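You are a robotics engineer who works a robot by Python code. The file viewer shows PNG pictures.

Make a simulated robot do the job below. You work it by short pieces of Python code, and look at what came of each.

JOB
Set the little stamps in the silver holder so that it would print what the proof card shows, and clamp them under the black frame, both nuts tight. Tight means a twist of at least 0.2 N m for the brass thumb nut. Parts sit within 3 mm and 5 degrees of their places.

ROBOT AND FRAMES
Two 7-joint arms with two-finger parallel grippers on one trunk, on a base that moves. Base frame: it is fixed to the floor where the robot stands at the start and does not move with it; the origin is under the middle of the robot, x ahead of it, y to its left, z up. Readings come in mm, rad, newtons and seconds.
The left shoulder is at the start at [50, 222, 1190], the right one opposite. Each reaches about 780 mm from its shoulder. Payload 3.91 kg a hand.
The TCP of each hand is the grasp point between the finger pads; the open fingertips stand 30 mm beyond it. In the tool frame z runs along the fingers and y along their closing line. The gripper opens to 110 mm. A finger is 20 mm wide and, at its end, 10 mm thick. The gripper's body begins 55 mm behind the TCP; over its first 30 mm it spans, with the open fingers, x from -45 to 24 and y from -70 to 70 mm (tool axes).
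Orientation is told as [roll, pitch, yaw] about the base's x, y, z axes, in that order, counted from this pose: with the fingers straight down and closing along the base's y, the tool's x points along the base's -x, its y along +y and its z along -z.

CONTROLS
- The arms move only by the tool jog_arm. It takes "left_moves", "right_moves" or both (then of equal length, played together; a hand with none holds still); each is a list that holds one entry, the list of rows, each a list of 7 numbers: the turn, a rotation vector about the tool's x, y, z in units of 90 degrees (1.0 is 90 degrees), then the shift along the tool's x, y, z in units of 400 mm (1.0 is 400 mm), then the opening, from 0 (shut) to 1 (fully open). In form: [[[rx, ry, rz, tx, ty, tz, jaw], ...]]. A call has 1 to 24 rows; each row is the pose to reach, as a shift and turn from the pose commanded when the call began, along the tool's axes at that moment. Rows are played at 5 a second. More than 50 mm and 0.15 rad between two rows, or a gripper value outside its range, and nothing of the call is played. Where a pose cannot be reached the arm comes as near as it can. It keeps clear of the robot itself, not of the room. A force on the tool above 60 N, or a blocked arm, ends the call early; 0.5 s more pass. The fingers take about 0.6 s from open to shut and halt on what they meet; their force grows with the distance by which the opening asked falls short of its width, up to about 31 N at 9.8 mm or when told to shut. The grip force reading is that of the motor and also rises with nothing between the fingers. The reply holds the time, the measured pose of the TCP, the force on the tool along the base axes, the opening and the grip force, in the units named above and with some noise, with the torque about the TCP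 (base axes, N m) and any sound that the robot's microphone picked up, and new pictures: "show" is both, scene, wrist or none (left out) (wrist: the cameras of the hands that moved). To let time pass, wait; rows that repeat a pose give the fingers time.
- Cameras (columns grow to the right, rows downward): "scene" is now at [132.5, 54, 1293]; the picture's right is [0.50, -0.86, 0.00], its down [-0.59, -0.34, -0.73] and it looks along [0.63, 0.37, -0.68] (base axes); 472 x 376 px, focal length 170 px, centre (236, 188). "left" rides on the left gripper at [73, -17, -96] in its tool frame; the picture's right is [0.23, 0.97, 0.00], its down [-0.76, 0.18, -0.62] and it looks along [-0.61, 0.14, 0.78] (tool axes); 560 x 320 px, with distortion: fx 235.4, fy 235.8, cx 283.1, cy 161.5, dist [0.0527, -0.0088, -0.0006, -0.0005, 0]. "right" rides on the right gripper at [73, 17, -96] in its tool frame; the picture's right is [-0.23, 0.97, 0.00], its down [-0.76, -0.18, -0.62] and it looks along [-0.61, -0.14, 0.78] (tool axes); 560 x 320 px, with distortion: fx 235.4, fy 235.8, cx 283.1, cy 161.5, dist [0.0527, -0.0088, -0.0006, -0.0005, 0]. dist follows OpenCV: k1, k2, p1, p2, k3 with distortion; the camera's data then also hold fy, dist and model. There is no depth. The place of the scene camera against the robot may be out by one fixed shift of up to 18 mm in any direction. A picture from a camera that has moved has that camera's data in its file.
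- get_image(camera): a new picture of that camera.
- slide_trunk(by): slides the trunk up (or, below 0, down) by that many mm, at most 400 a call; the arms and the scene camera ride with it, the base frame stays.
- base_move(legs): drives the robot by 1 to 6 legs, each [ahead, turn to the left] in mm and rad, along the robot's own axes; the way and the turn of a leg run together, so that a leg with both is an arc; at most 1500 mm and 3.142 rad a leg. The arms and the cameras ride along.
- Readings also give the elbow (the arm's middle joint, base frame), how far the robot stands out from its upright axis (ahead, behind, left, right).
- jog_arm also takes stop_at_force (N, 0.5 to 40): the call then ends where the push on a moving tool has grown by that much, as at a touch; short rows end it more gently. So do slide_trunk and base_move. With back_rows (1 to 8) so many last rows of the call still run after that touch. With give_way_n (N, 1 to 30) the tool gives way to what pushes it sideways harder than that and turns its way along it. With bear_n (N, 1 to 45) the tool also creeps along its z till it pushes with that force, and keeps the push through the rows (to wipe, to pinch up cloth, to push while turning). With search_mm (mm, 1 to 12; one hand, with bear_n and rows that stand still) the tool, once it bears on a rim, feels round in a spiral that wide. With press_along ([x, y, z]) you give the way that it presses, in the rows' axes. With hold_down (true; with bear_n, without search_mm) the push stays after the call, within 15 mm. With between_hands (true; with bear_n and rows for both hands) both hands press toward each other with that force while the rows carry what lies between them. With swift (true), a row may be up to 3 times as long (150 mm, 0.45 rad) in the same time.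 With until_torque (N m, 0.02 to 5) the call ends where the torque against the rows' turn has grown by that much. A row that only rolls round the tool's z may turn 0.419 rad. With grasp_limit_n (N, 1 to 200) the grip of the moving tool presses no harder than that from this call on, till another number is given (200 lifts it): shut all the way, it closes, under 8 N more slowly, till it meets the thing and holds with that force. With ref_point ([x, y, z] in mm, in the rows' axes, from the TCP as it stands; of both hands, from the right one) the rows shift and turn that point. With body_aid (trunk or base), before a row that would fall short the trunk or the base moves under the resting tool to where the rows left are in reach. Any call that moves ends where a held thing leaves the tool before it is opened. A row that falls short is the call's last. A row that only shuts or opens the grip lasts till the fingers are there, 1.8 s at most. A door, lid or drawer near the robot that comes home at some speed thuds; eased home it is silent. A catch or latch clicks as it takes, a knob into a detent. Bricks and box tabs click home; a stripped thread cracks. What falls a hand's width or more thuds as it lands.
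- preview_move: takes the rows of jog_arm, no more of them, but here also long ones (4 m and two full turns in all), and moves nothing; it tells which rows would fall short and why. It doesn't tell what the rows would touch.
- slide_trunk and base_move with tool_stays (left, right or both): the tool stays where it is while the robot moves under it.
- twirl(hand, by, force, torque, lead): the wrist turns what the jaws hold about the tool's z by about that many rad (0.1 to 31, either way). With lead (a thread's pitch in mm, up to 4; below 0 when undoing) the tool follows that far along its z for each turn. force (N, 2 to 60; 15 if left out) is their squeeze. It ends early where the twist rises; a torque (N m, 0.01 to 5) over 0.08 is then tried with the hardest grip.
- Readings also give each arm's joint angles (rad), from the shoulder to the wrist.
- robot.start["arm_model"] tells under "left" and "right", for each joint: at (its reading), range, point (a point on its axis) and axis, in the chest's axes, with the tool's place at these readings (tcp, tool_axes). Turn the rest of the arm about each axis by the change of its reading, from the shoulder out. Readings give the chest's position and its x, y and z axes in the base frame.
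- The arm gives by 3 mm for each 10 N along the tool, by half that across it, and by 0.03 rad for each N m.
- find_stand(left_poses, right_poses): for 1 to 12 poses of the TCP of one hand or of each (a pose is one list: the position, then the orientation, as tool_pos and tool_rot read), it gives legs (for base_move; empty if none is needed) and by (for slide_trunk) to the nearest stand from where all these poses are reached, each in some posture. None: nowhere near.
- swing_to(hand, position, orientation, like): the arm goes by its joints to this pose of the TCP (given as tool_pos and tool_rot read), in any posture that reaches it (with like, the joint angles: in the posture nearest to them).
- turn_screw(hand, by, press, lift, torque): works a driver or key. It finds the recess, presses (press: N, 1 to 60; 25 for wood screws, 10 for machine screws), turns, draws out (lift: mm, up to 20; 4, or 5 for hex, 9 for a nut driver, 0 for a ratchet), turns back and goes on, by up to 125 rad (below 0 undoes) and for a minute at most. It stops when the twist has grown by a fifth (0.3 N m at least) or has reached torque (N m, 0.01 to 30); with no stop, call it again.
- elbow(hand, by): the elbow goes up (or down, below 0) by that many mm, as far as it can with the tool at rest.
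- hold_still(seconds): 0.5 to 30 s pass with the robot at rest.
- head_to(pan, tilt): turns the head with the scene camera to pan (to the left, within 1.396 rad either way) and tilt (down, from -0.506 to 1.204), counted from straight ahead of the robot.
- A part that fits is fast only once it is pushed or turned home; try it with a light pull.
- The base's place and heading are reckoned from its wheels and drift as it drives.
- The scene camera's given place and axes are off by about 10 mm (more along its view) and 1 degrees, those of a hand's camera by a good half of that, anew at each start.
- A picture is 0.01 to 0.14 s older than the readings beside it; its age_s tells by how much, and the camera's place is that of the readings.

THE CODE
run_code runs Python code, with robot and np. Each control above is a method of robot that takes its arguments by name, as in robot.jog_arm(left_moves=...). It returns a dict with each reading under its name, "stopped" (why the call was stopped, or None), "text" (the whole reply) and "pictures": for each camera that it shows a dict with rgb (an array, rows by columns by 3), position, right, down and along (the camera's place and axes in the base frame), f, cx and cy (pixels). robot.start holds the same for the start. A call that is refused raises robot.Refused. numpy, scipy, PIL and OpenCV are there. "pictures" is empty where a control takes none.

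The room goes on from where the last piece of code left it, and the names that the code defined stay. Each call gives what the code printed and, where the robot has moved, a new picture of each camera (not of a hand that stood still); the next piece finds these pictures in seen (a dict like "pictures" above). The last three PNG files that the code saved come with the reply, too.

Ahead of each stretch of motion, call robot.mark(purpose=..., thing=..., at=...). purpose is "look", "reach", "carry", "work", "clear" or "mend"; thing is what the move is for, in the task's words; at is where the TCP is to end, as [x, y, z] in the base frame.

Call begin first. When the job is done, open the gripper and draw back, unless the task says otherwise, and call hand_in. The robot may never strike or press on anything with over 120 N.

Request:
begin()

```text
The code runs in /workdir/runs/start0.
t: 0.0
left_tool_pos: [257.5, 311.1, 1139.6]
left_tool_rot: [-0.002, 0.0, 0.0]
left_contact_force: [0.8, 0.1, -0.1]
left_torque: [-0.02, -0.01, 0.02]
left_finger_gap: 110.2
left_grip_force: 0.1
left_joint angles: [0.225, 1.887, 0.241, 2.34, -1.018, 1.672, -2.339]
left_elbow: [46.3, 503.9, 1288.3]
right_tool_pos: [274.7, 53.6, 1134.2]
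right_tool_rot: [0.0, 0.001, -0.001]
right_contact_force: [-0.5, -0.3, 0.6]
right_torque: [0.02, -0.01, 0.0]
right_finger_gap: 110.2
right_grip_force: 0.1
right_joint angles: [1.778, 0.052, -1.286, 1.869, -1.279, 1.784, -1.264]
right_elbow: [339.6, -219.0, 1258.9]
trunk travel left (down, up): [-432.0, 50.0]
robot x, y, heading: [-6.2, -0.9, 0.002]
stands out: [404.0, 293.0, 576.0, 293.0]
chest position: [1.4, 0.6, 1189.6]
chest axes: [[1.0, 0.0, 0.0], [0.0, 1.0, 0.0], [0.0, 0.0, 1.0]]
head pan, tilt: [0.529, 0.75]
at 0 s; pictures: scene, right, left
```

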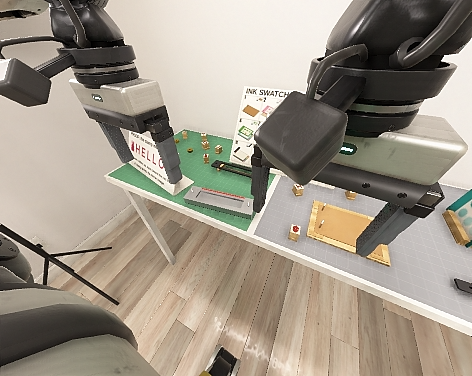

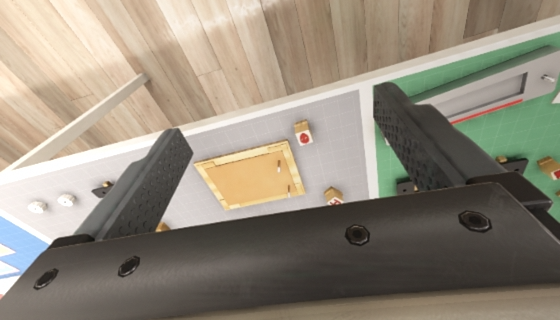

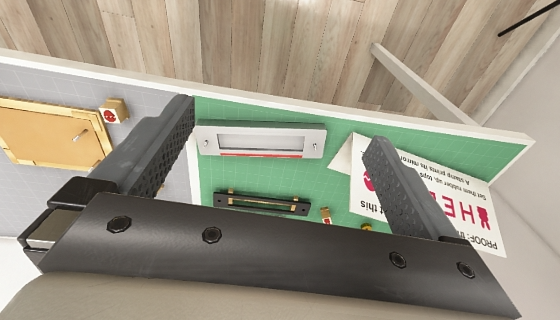

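```python
from PIL import Image
import cv2, json
print(robot.start.keys())
print(robot.start['arm_model'])
def save(rgb,name,scale=3,crop=None):
    im=Image.fromarray(np.asarray(rgb).astype(np.uint8))
    if crop: im=im.crop(crop)
    im=im.resize((int(im.width*scale),int(im.height*scale)),Image.LANCZOS)
    im.save(name)
P=robot.start['pictures']
for k,v in P.items():
    print(k,{a:b for a,b in v.items() if a!='rgb'})
save(P['scene']['rgb'],'s.png',6,(100,100,320,260))
save(P['left']['rgb'][::-1,::-1],'l.png',3)
```

```text
dict_keys(['stopped', 'text', 't', 'left_tool_pos', 'left_tool_rot', 'left_contact_force', 'left_torque', 'left_finger_gap', 'left_grip_force', 'left_joint angles', 'left_elbow', 'right_tool_pos', 'right_tool_rot', 'right_contact_force', 'right_torque', 'right_finger_gap', 'right_grip_force', 'right_joint angles', 'right_elbow', 'trunk travel left (down, up)', 'robot x, y, heading', 'stands out', 'chest position', 'chest axes', 'head pan, tilt', 'pictures', 'arm_model'])
{'left': {'at': [0.22497, 1.88688, 0.23998, 2.34136, -1.01823, 1.67255, -2.33961], 'range': [[-1.15192, 2.96706], [-0.40143, 2.56563], [-2.56563, 2.56563], [0.03491, 2.51327], [-2.86234, 2.86234], [-2.00713, 2.00713], [-3.00197, 3.00197]], 'point': [[50.0, 157.8, 0.0], [50.0, 222.2, 0.0], [43.8, 307.1, 27.1], [47.3, 503.6, 98.9], [122.5, 450.3, 118.8], [258.0, 310.3, 138.9], [258.0, 310.3, 83.9]], 'axis': [[0.0, -1.0, 0.0], [0.9748, 0.0, 0.2231], [0.0693, -0.9504, -0.3031], [0.4376, 0.302, -0.8469], [-0.6916, 0.715, -0.1024], [0.7188, 0.6952, -0.0003], [-0.0004, 0.0009, 1.0]], 'slides': [False, False, False, False, False, False, False], 'tcp': [258.0, 310.1, -51.1], 'tool_axes': [[-1.0, 0.0, -0.0004], [0.0, 1.0, -0.0009], [0.0004, -0.0009, -1.0]]}, 'right': {'at': [1.77901, 0.05253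, -1.28596, 1.8696, -1.2788, 1.78408, -1.26327], 'range': [[-1.15192, 2.96706], [-0.40143, 2.56563], [-2.56563, 2.56563], [0.03491, 2.51327], [-2.86234, 2.86234], [-2.00713, 2.00713], [-3.00197, 3.00197]], 'point': [[50.0, -157.8, 0.0], [50.0, -222.2, 0.0], [137.2, -226.9, 18.4], [340.6, -218.7, 67.2], [331.9, -128.2, 92.3], [274.0, 54.2, 133.8], [273.9, 54.2, 78.8]], 'axis': [[0.0, -1.0, 0.0], [0.2068, 0.0, -0.9784], [0.977, -0.0525, 0.2065], [-0.2129, -0.2806, 0.9359], [-0.296, 0.9314, 0.2119], [-0.953, -0.3029, 0.0], [-0.0001, 0.0003, -1.0]], 'slides': [False, False, False, False, False, False, False], 'tcp': [273.9, 54.2, -56.2], 'tool_axes': [[-1.0, -0.0002, 0.0001], [-0.0002, 1.0, 0.0003], [-0.0001, 0.0003, -1.0]]}}
scene {'position': array([ 132.5,   54. , 1293. ]), 'right': array([ 0.5044, -0.8635,  0.    ]), 'down': array([-0.5885, -0.3438, -0.7318]), 'along': array([ 0.6318,  0.3691, -0.6816]), 'f': 170.3, 'cx': 236.0, 'cy': 188.0, 'age_s': 0.029}
right {'position': array([ 200.9,   71.3, 1228.1]), 'right': array([0.2268, 0.9739, 0.0011]), 'down': array([ 0.7619, -0.1782,  0.6226]), 'along': array([ 0.6066, -0.1404, -0.7825]), 'f': 235.4, 'cx': 283.1, 'cy': 161.5, 'fy': 235.8, 'dist': array([ 0.0527, -0.0088, -0.0006, -0.0005,  0.    ]), 'model': 'radial', 'age_s': 0.045}
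left {'position': array([ 185.1,  293.2, 1234.9]), 'right': array([-2.268e-01,  9.740e-01, -6.000e-04]), 'down': array([0.7629, 0.178 , 0.6216]), 'along': array([ 0.6055,  0.1405, -0.7834]), 'f': 235.4, 'cx': 283.1, 'cy': 161.5, 'fy': 235.8, 'dist': array([ 0.0527, -0.0088, -0.0006, -0.0005,  0.    ]), 'model': 'radial', 'age_s': 0.035}
at 0 s; pictures: s.png, l.png
```

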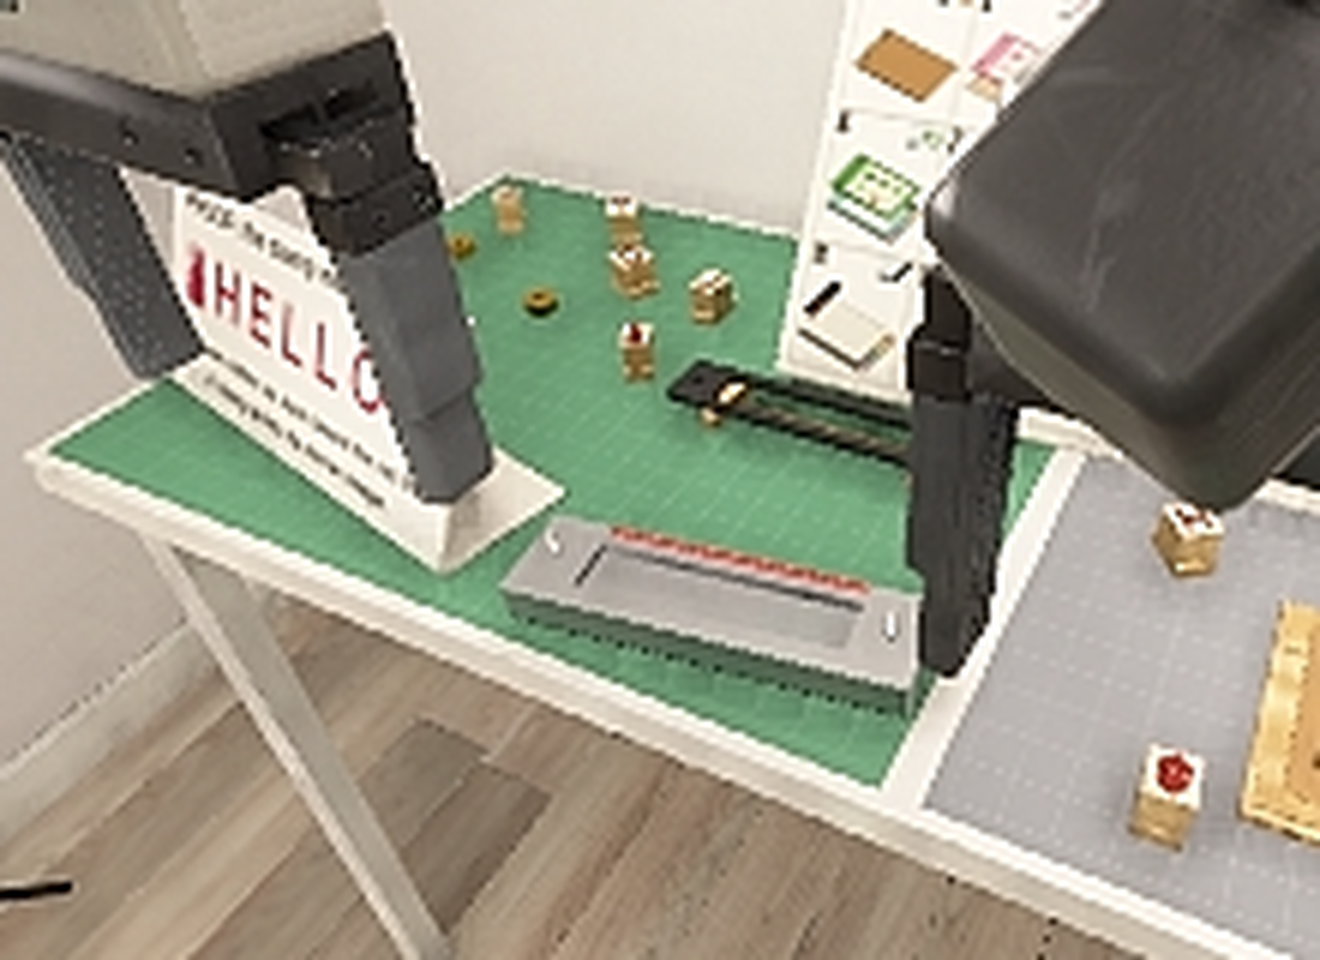

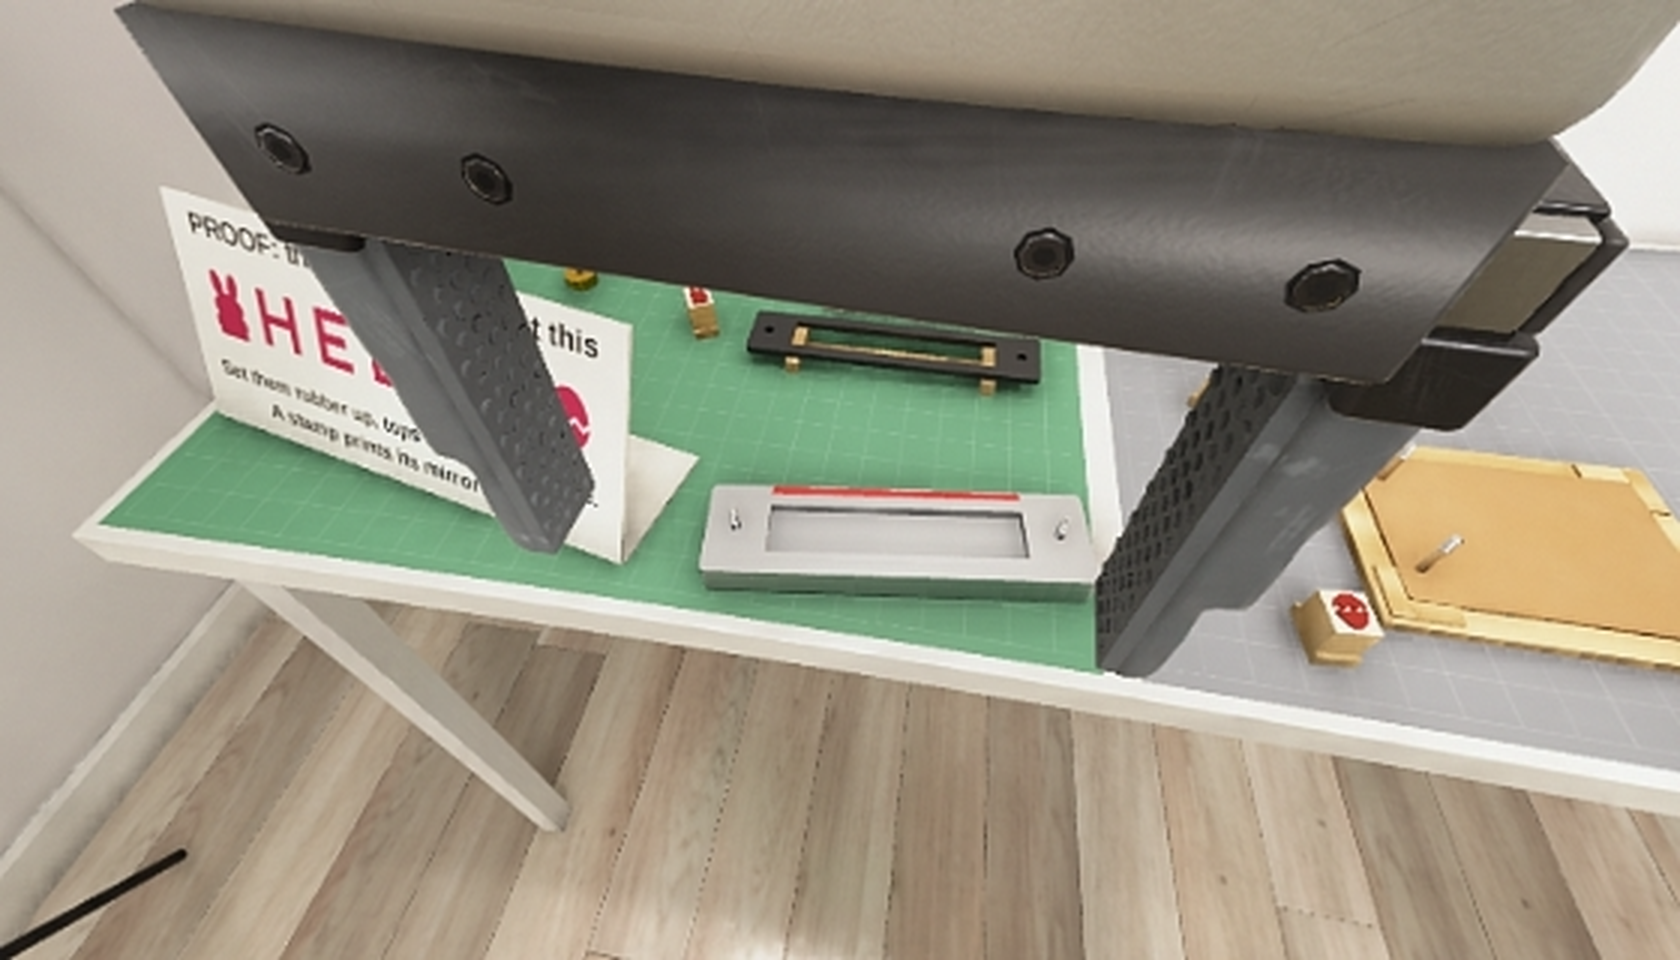

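```python
from scipy.spatial.transform import Rotation as Rot
def ray(pic,u,v):
    fx=pic['f']; fy=pic.get('fy',fx)
    K=np.array([[fx,0,pic['cx']],[0,fy,pic['cy']],[0,0,1.]])
    d=np.array(pic.get('dist',np.zeros(5)),float)
    p=cv2.undistortPoints(np.array([[[u,v]]],float),K,d)[0,0]
    r=p[0]*np.array(pic['right'])+p[1]*np.array(pic['down'])+np.array(pic['along'])
    return np.array(pic['position'],float), r/np.linalg.norm(r)
def onz(pic,u,v,z):
    o,r=ray(pic,u,v); return o+r*(z-o[2])/r[2]
def proj(pic,X):
    X=np.atleast_2d(np.array(X,float))-np.array(pic['position'])
    C=np.stack([X@pic['right'],X@pic['down'],X@pic['along']],1)
    fx=pic['f']; fy=pic.get('fy',fx)
    K=np.array([[fx,0,pic['cx']],[0,fy,pic['cy']],[0,0,1.]])
    d=np.array(pic.get('dist',np.zeros(5)),float)
    return cv2.projectPoints(C,np.zeros(3),np.zeros(3),K,d)[0][:,0]
def tri(obs):
    A=np.zeros((3,3));b=np.zeros(3);rs=[]
    for pic,u,v in obs:
        o,r=ray(pic,u,v); M=np.eye(3)-np.outer(r,r); A+=M;b+=M@o; rs.append((o,M))
    X=np.linalg.solve(A,b)
    return X.round(1),[round(float(np.linalg.norm(M@(X-o))),1) for o,M in rs]
np.set_printoptions(suppress=True,precision=3)
S,L,R=P['scene'],P['left'],P['right']
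def s6(x,y): return (S,100+(x+.5)/6-.5,100+(y+.5)/6-.5)
def l3(x,y): return (L,559-((x+.5)/3-.5),319-((y+.5)/3-.5))
print('table corner',tri([s6(27,457),l3(75,535)]))
print('card corner',tri([s6(441,571),l3(622,563)]))
print('card corner2',tri([s6(567,492),l3(698,458)]))
print('holder nl',tri([s6(500,586),l3(700,568)]))
print('egg',tri([s6(1175,771),l3(1350,610),(R,304,138)]))
print('green corner',tri([s6(880,787),l3(1098,668)]))
print('rabbit',tri([s6(636,335),l3(699,296)]))
print('nut',tri([s6(541,298),l3(580,275)]))
save(R['rgb'][::-1,::-1],'r.png',3)
save(S['rgb'],'s.png',3)
```

```text
table corner (array([338.1, 835.3, 830.8]), [2.7, 2.7])
card corner (array([388.9, 472.5, 850.8]), [5.5, 5.5])
card corner2 (array([487. , 458.4, 845.1]), [6.5, 6.5])
holder nl (array([387. , 417.6, 868.2]), [5.4, 5.4])
egg (array([440.7,  52.8, 876.7]), [15.1, 5.8, 9.4])
green corner (array([395.9, 176. , 835.9]), [7.3, 7.3])
rabbit (array([628.9, 504.7, 873.8]), [6.4, 6.4])
nut (array([658.1, 629.1, 853.1]), [7.2, 7.2])
at 0 s; pictures: r.png, s.png
```

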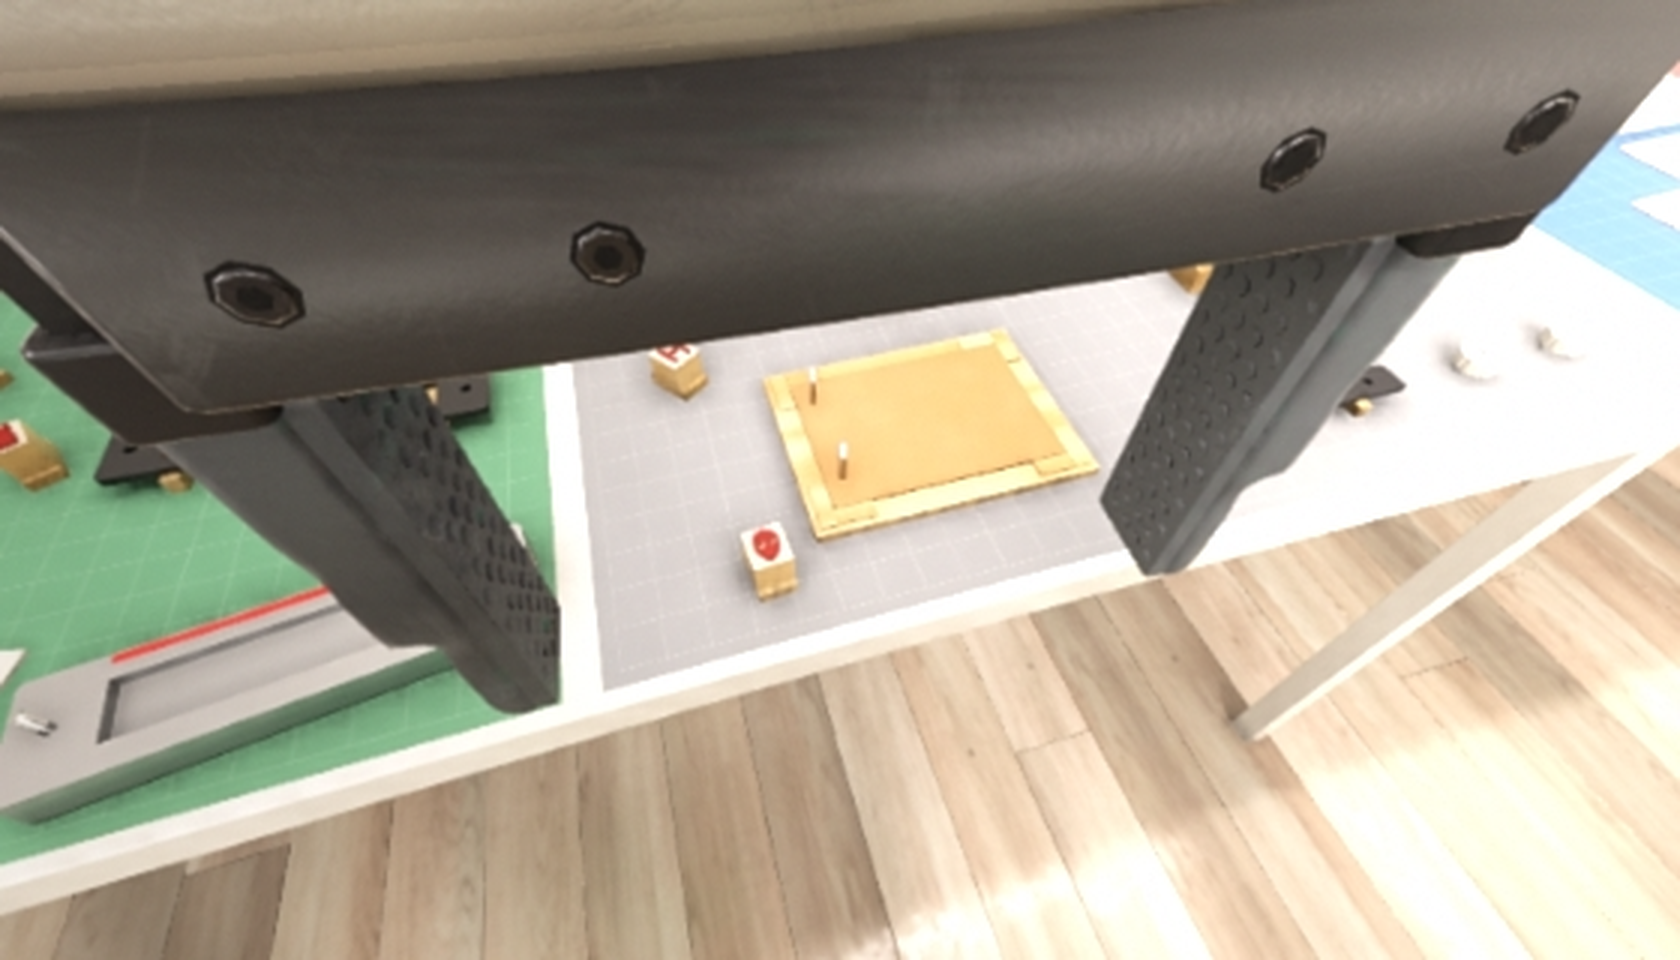

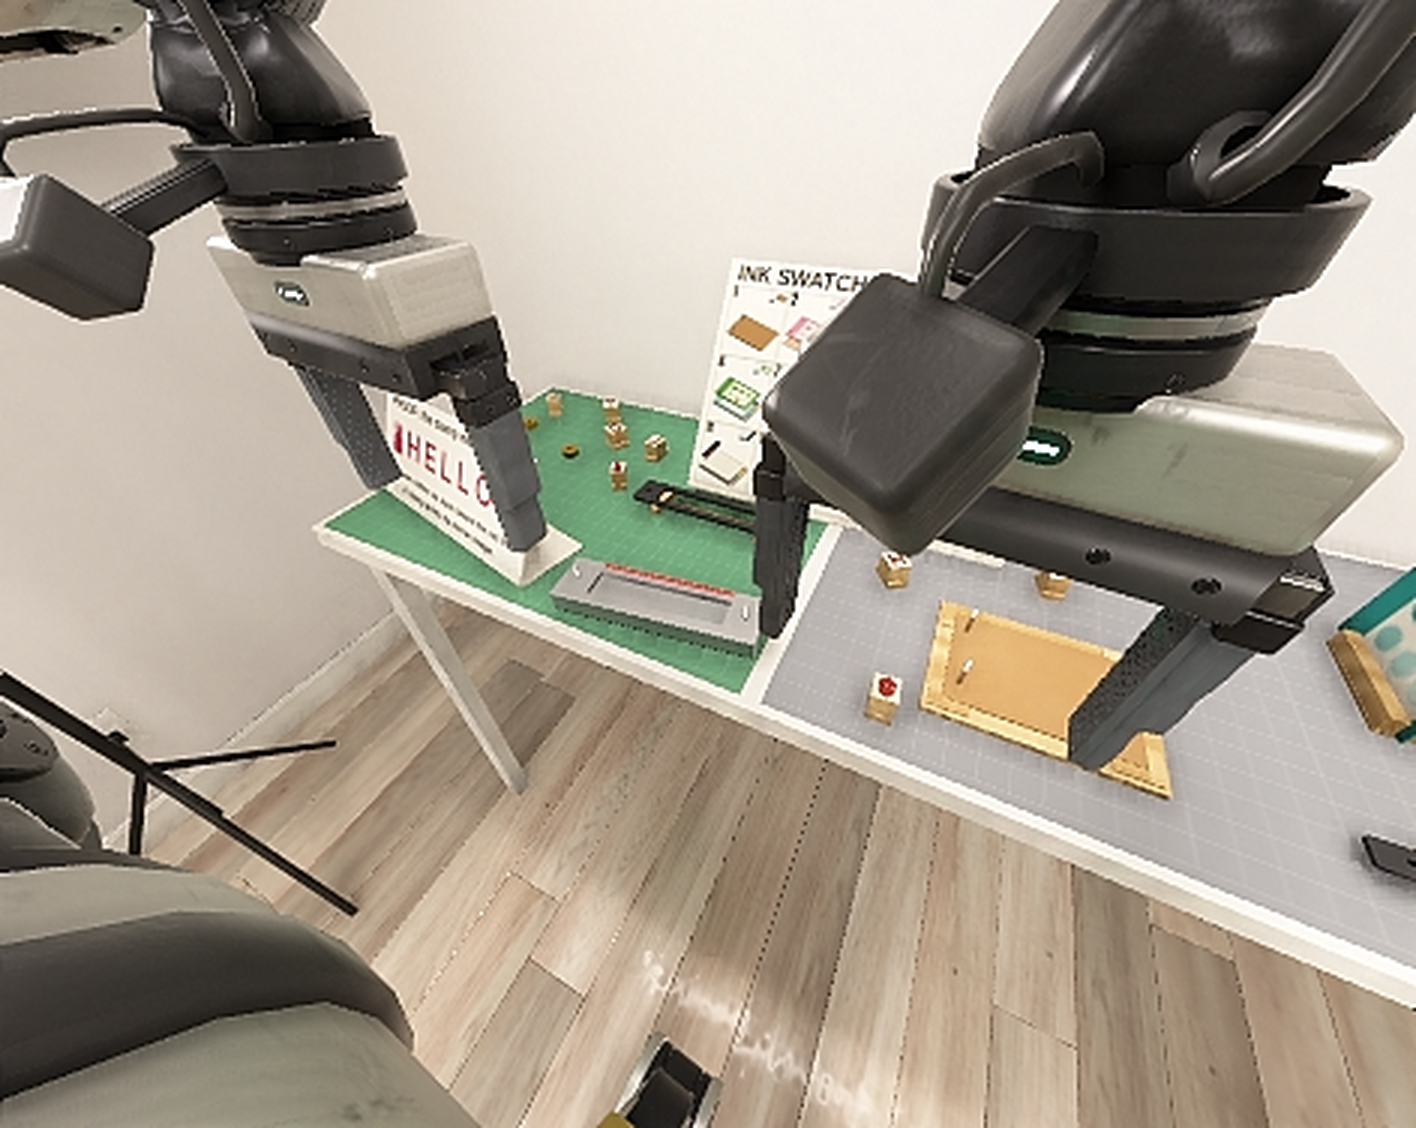

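```python
for n,(x,y,z) in dict(a=(508,195,875),b=(622,205,875),c=(632,256,875),d=(711,280,875),rab=(636,335,875),nut1=(541,298,850),nut2=(459,245,850),e=(1195,520,875),egg=(1175,771,875),farcorner=(503,178,840),ink_bl=(780,372,840),frameL=(700,380,855),studL=(558,550,865),studR=(890,635,865),cardL=(160,380,840),cardR=(441,571,840),cardRb=(567,492,840)).items():
    print(n,onz(*s6(x,y),z).round())
def s3(x,y): return (S,(x+.5)/3-.5,(y+.5)/3-.5)
def r3(x,y): return (R,559-((x+.5)/3-.5),319-((y+.5)/3-.5))
print('f',onz(*s3(1052,590),840), onz(*r3(1195,282),840))
print('legL',onz(*s3(519,792),0),onz(*l3(553,826),0),'legR',onz(*r3(1248,735),0))
print('tripod',onz(*s3(354,910),0),onz(*s3(334,743),0))
print('edge',onz(*s3(1410,985),840),onz(*r3(1640,452),840),onz(*r3(600,700),840),onz(*r3(5,885),840),onz(*l3(1670,775),840),onz(*l3(75,535),840))
print('egg LR',tri([l3(1350,610),r3(767,545)]))
print('stud LR',tri([l3(732,511),r3(22,719)]))
print('red LR',tri([l3(773,492),r3(113,659)]))
print('pocket LR',tri([l3(766,551),r3(98,743)]))
print('card top',tri([l3(160,186),s6(172,185)]))
print('wheel',onz(*s3(680,1060),100))
```

```text
a [769. 759. 875.]
b [806. 655. 875.]
c [734. 588. 875.]
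d [734. 507. 875.]
rab [638. 509. 875.]
nut1 [673. 640. 850.]
nut2 [707. 768. 850.]
e [643.  88. 875.]
egg [460.  48. 875.]
farcorner [849. 850. 840.]
ink_bl [694. 417. 840.]
frameL [636. 451. 855.]
studL [435. 413. 865.]
studR [476. 209. 865.]
cardL [443. 825. 840.]
cardR [402. 484. 840.]
cardRb [499. 466. 840.]
f [727.087 -89.618 840.   ] [ 637.287 -359.205  840.   ]
legL [367.197 744.295  -0.   ] [350.644 777.871   0.   ] legR [ 444.84  -709.514    0.   ]
tripod [  4.841 864.422   0.   ] [ 210.551 1273.227    0.   ]
edge [ 429.072 -333.737  840.   ] [ 394.352 -541.949  840.   ] [374.456 161.767 840.   ] [352.566 427.521 840.   ] [397.023 -99.312 840.   ] [331.966 823.254 840.   ]
egg LR (array([433.9,  55.7, 873.4]), [2.1, 2.1])
stud LR (array([407. , 403.5, 893.2]), [1.4, 1.4])
red LR (array([437.5, 387.7, 879.3]), [0.0, 0.0])
pocket LR (array([394.4, 380. , 878.1]), [0.9, 0.9])
card top (array([495.3, 782.8, 989.7]), [3.6, 3.6])
wheel [160.797 126.933 100.   ]
at 0 s; pictures: none, as the robot has not moved
```

```python
robot.mark(purpose="look",thing="little stamps",at=[274.7,53.6,1134.2])
r=robot.head_to(pan=-0.45,tilt=0.7)
print(r['text'])
S2=r['pictures']['scene']
save(S2['rgb'],'s.png',3)
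```

```text
t: 1.6
left_tool_pos: [257.5, 311.1, 1139.6]
left_tool_rot: [-0.002, 0.0, 0.0]
left_contact_force: [-0.4, -0.2, 0.2]
left_torque: [0.02, 0.0, 0.02]
left_finger_gap: 110.2
left_grip_force: 0.0
left_joint angles: [0.225, 1.887, 0.241, 2.34, -1.018, 1.672, -2.339]
left_elbow: [46.3, 503.9, 1288.3]
right_tool_pos: [274.7, 53.6, 1134.2]
right_tool_rot: [0.0, 0.001, -0.001]
right_contact_force: [-0.2, 0.6, -0.6]
right_torque: [0.02, -0.01, 0.02]
right_finger_gap: 110.2
right_grip_force: 0.0
right_joint angles: [1.778, 0.052, -1.286, 1.869, -1.279, 1.784, -1.264]
right_elbow: [339.6, -219.0, 1258.9]
trunk travel left (down, up): [-432.0, 50.0]
robot x, y, heading: [-6.2, -0.9, 0.002]
stands out: [404.0, 293.0, 576.0, 293.0]
chest position: [1.4, 0.6, 1189.6]
chest axes: [[1.0, 0.0, 0.0], [0.0, 1.0, 0.0], [0.0, 0.0, 1.0]]
head pan, tilt: [-0.452, 0.7]
at 2 s; pictures: scene, s.png
```

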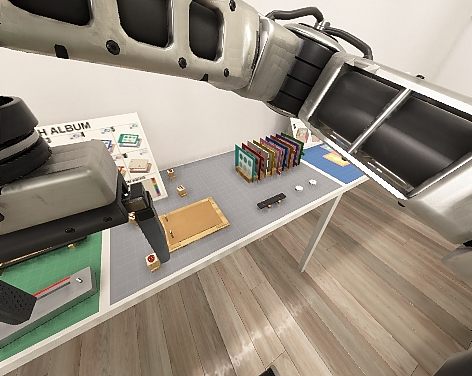

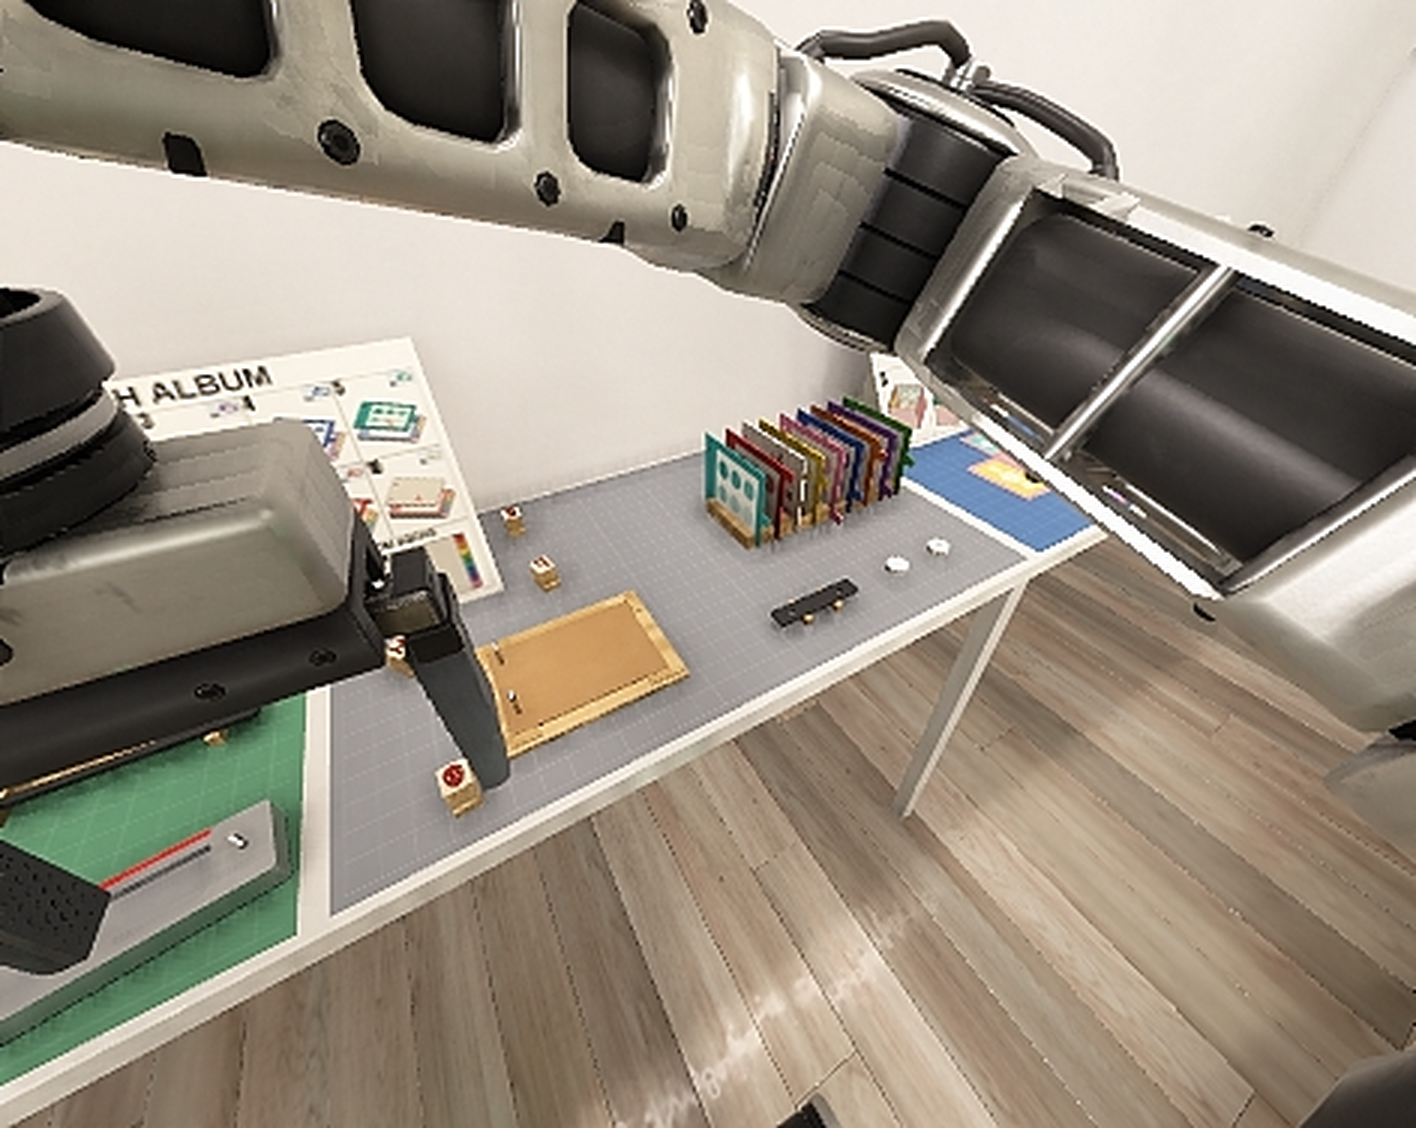

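```python
def q3(pic,x,y): return (pic,(x+.5)/3-.5,(y+.5)/3-.5)
for n,(x,y,z) in dict(g=(512,513,875),f=(541,564,875),egg=(453,775,875),e=(393,645,875),inkR=(505,592,840),far=(600,478,840)).items():
    print(n,onz(*q3(S2,x,y),z).round())
robot.mark(purpose="look",thing="table edge",at=[274.7,53.6,1134.2])
r=robot.head_to(pan=0.5,tilt=1.2)
S3=r['pictures']['scene']
print({a:b for a,b in S3.items() if a!='rgb'})
save(S3['rgb'],'s.png',3)
```

```text
g [825. -60. 875.]
f [689. -73. 875.]
egg [435.  55. 875.]
e [621. 100. 875.]
inkR [697. -21. 840.]
far [ 926. -218.  840.]
{'position': array([  99.7,   32.5, 1253. ]), 'right': array([ 0.478, -0.879,  0.   ]), 'down': array([-0.819, -0.445, -0.363]), 'along': array([ 0.319,  0.173, -0.932]), 'f': 170.3, 'cx': 236.0, 'cy': 188.0, 'age_s': 0.028}
at 3 s; pictures: scene, s.png
```

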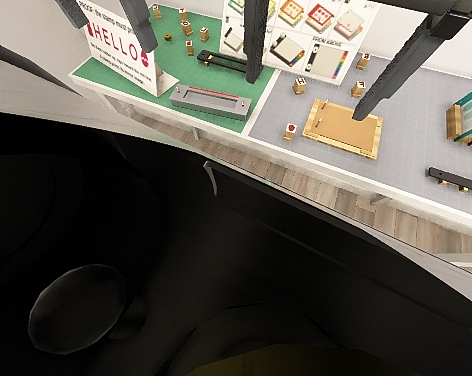

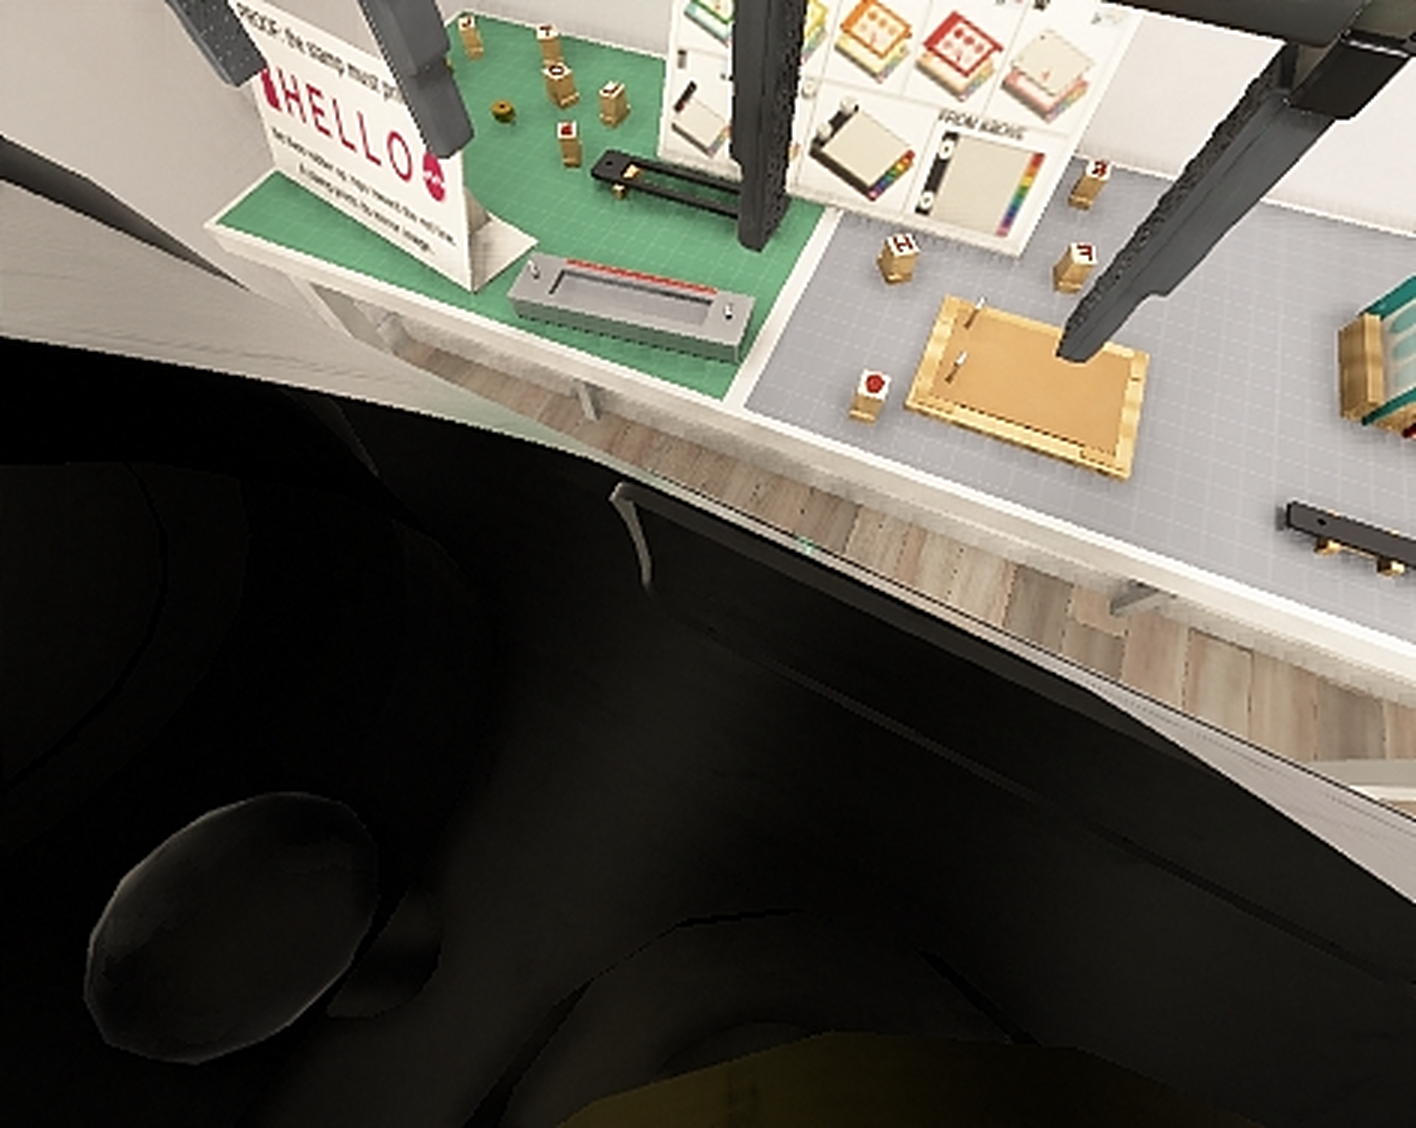

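```python
def avg(cam,n=6):
    ps=[robot.get_image(camera=cam) for _ in range(n)]
    ps=[p['pictures'][cam] for p in ps]
    q=dict(ps[-1]); q['rgb']=np.mean([p['rgb'].astype(float) for p in ps],0).round().astype(np.uint8)
    for k in ['position','right','down','along']:
        q[k]=np.mean([p[k] for p in ps],0)
    return q
r=robot.get_image(camera='scene'); print(r['text'])
S3=avg('scene',8)
save(S3['rgb'],'a.png',12,(135,0,235,75))
save(S3['rgb'],'b.png',12,(280,45,385,145))
print(robot.get_image(camera='scene')['text'])
```

```text
taken
taken
at 3 s; pictures: a.png, b.png
```

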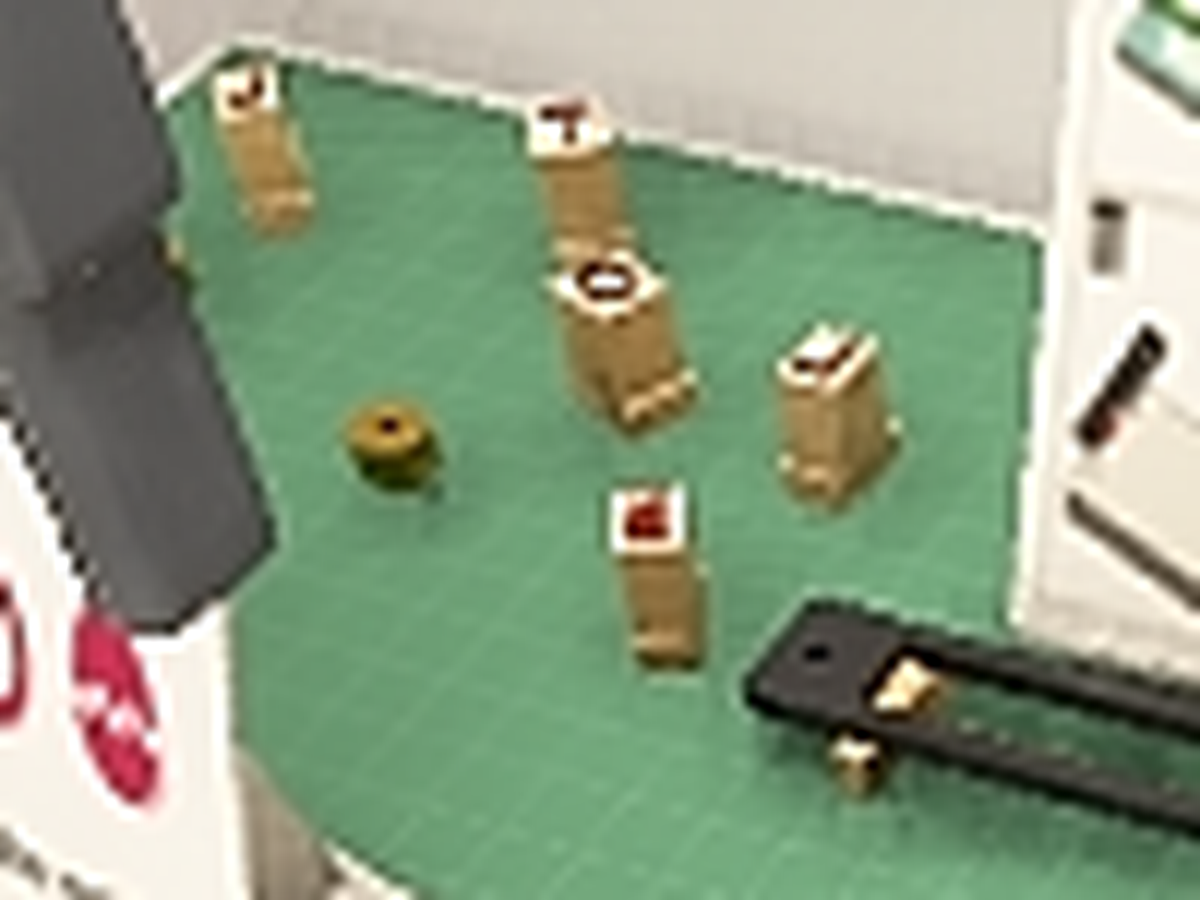

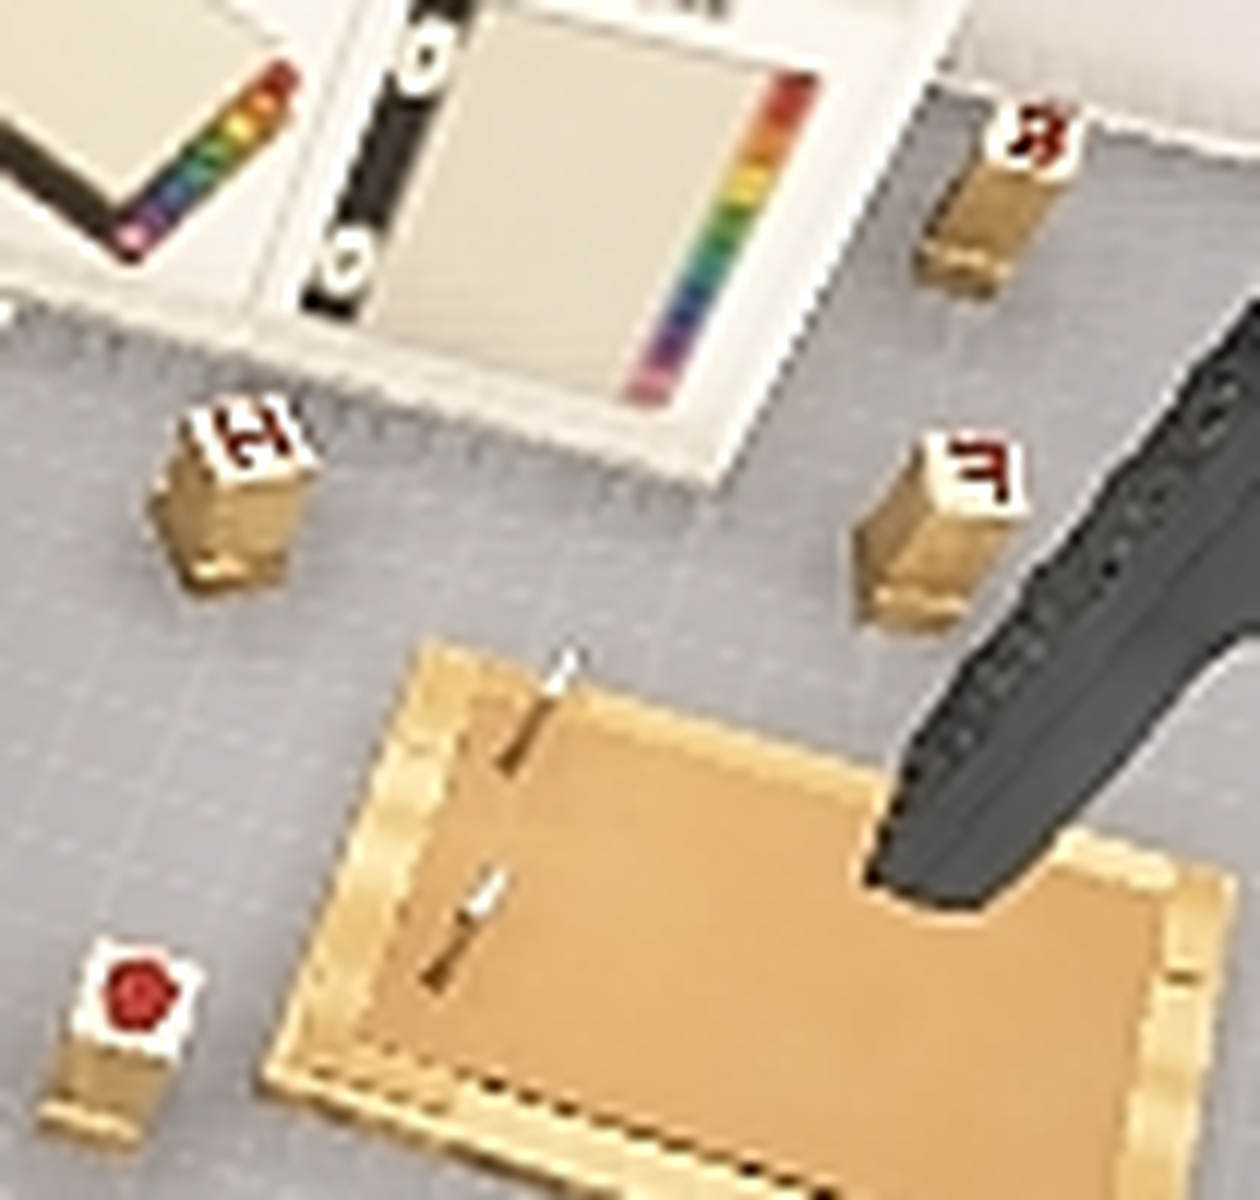

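```python
from scipy.optimize import least_squares
def corr(pic,e):
    Rc=np.stack([pic['right'],pic['down'],pic['along']],1)
    U,_,Vt=np.linalg.svd(Rc); Rc=U@Vt
    q=dict(pic); q['position']=np.array(pic['position'])+Rc@e[:3]
    Rn=Rc@Rot.from_rotvec(e[3:6]).as_matrix()
    q['right'],q['down'],q['along']=Rn.T
    return q
def c_(x,y,s,x0=0,y0=0): return (x0+(x+.5)/s-.5,y0+(y+.5)/s-.5)
obs=[]
def add(cam,pic,d,f):
    for k,v in d.items(): obs.append((cam,pic,k,np.array(f(*v))))
add('s',S,dict(tc=(27,457),cc=(441,571),cc2=(567,492),gn=(880,787),yn=(922,806),gf=(503,178),La=(508,195),T=(622,205),O=(632,256),Ld=(711,280),rab=(636,335),nut1=(541,298),H=(1195,520),egg=(1175,771),ibl=(780,372),rl=(612,530),rr=(868,587)),lambda x,y:c_(x,y,6,100,100))
add('s',S,dict(t1=(920,708),t2=(942,601),t4=(1171,796)),lambda x,y:c_(x,y,3))
add('s',S3,dict(tc=(205,225),cc=(473,291),cc2=(538,243),gn=(724,397),yn=(747,404),rl=(568,262),rr=(717,291),t3=(1149,353),t4=(1130,476)),lambda x,y:c_(x,y,3))
add('s',S3,dict(La=(245,90),T=(568,125),O=(607,282),Ld=(828,355),rab=(648,518),nut1=(388,427),gf=(235,45),ibl=(1012,622)),lambda x,y:c_(x,y,12,135,0))
add('s',S3,dict(H=(250,437),F=(975,472),E=(1037,135),egg=(137,995),ibr=(715,490),t1=(257,1082),t2=(432,638)),lambda x,y:c_(x,y,12,280,45))
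add('s',S2,dict(E=(512,513),F=(541,564),egg=(453,775),ibr=(505,592),gn=(297,935),yn=(331,916),rr=(211,832),t3=(633,591),t4=(690,673)),lambda x,y:c_(x,y,3))
fl=lambda x,y:(559-((x+.5)/3-.5),319-((y+.5)/3-.5))
add('r',R,dict(egg=(767,545),yn=(604,690),t1=(818,538),t2=(764,376),t3=(1003,330),t4=(1099,466),rl=(113,659)),fl)
add('l',L,dict(tc=(75,535),cc=(622,563),cc2=(698,458),gn=(1098,668),rl=(773,492),rr=(1018,497),egg=(1350,610),rab=(699,296)),fl)
names=sorted({o[2] for o in obs})
X0={n:tri([(o[1],*o[3]) for o in obs if o[2]==n])[0] for n in names}
for n in names:
    o=[o for o in obs if o[2]==n][0]; X0[n]=onz(o[1],*o[3],860)
ground=['tc','cc','cc2','gn','yn','gf','ibl','ibr']; tops=['La','T','O','Ld','rab','H','F','E','egg']
def res(p):
    E={'s':p[0:6],'l':p[6:12],'r':p[12:18]}; X=dict(zip(names,p[20:].reshape(-1,3)))
    out=[]
    for cam,pic,k,uv in obs: out+=list((proj(corr(pic,E[cam]),X[k])[0]-uv)/0.6)
    out+=list(p[0:3]/8)+list(p[3:6]/0.015)+list(p[6:9]/4)+list(p[9:12]/0.008)+list(p[12:15]/4)+list(p[15:18]/0.008)
    out+=[(X[k][2]-p[18])/1 for k in ground]+[(X[k][2]-p[19])/0.3 for k in tops]+[X['rl'][2]-X['rr'][2]]
    return np.array(out)
sol=least_squares(res,np.r_[np.zeros(18),840,875,np.concatenate([X0[n] for n in names])],loss='soft_l1',x_scale='jac')
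p=sol.x; print(p[:18].reshape(3,6),p[18:20],np.sqrt(np.mean(sol.fun**2)))
E0={'scene':p[0:6].copy(),'left':p[6:12].copy(),'right':p[12:18].copy()}
W=dict(zip(names,p[20:].reshape(-1,3)))
for n in names: print(n,W[n].round())
```

```text
[[-11.616   6.573   3.175   0.008  -0.006   0.017]
 [  0.565   3.267 -12.005  -0.005  -0.002  -0.001]
 [  5.572   4.158  -0.566  -0.007   0.003  -0.005]] [867.485 898.439] 0.5111742742497903
E [798. -46. 898.]
F [665. -59. 898.]
H [597.  99. 898.]
La [734. 739. 898.]
Ld [693. 492. 898.]
O [695. 572. 898.]
T [763. 633. 898.]
cc [378. 470. 868.]
cc2 [469. 453. 868.]
egg [425.  62. 898.]
gf [812. 823. 867.]
gn [375. 182. 867.]
ibl [654. 410. 868.]
ibr [676. -10. 868.]
nut1 [642. 626. 873.]
rab [603. 495. 898.]
rl [437. 387. 890.]
rr [468. 237. 890.]
t1 [443.  29. 867.]
t2 [588.  39. 871.]
t3 [ 593. -149.  877.]
t4 [ 453. -160.  874.]
tc [323. 801. 867.]
yn [375. 159. 868.]
at 3 s; pictures: none, as the robot has not moved
```

```python
AM=robot.start['arm_model']
def fk(hand,q):
    m=AM[hand]; Rm=np.eye(3); t=np.zeros(3); pts=[]
    for i in range(7):
        a=np.array(m['axis'][i]); a/=np.linalg.norm(a); p=np.array(m['point'][i])
        pts.append(Rm@p+t)
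        Ri=Rot.from_rotvec(a*(q[i]-m['at'][i])).as_matrix()
        t=t+Rm@(p-Ri@p); Rm=Rm@Ri
    return Rm@np.array(m['tcp'])+t, Rm@np.array(m['tool_axes']).T, np.array(pts)
for j4 in [0.035,0.2,0.4,0.6,0.8,1.0,2.3,2.5]:
    q=list(AM['left']['at']); q[3]=j4; _,_,pts=fk('left',q); print(j4,np.linalg.norm(pts[5]-pts[1]).round())
h=np.pi/2
r=robot.find_stand(left_poses=[[745,745,905,0,0,h+0.3],[440,240,930,0,0,h+0.2]],right_poses=[[805,-50,905,0,0,-h],[420,372,930,0,0,-h+0.2]]); print(r['text'])
r=robot.find_stand(right_poses=[[805,-50,905,0,0,-h],[420,372,930,0,0,-h+0.2]]); print(r['text'])
r=robot.find_stand(left_poses=[[745,745,905,0,0,h+0.3],[440,240,930,0,0,h+0.2]]); print(r['text'])
r=robot.find_stand(right_poses=[[880,-222,905,0,0,-h]]); print(r['text'])
```

```text
0.035 586.0
0.2 587.0
0.4 582.0
0.6 571.0
0.8 555.0
1.0 533.0
2.3 276.0
2.5 223.0
legs: None
by: None
legs: [[150.0, 0.0], [0.0, 1.047]]
by: 0.0
legs: [[0.0, 1.25], [474.3, 0.0], [0.0, -1.773]]
by: 0.0
legs: [[0.0, -0.785], [212.1, 0.0], [0.0, 1.833]]
by: -100.0
at 3 s; pictures: scene
```

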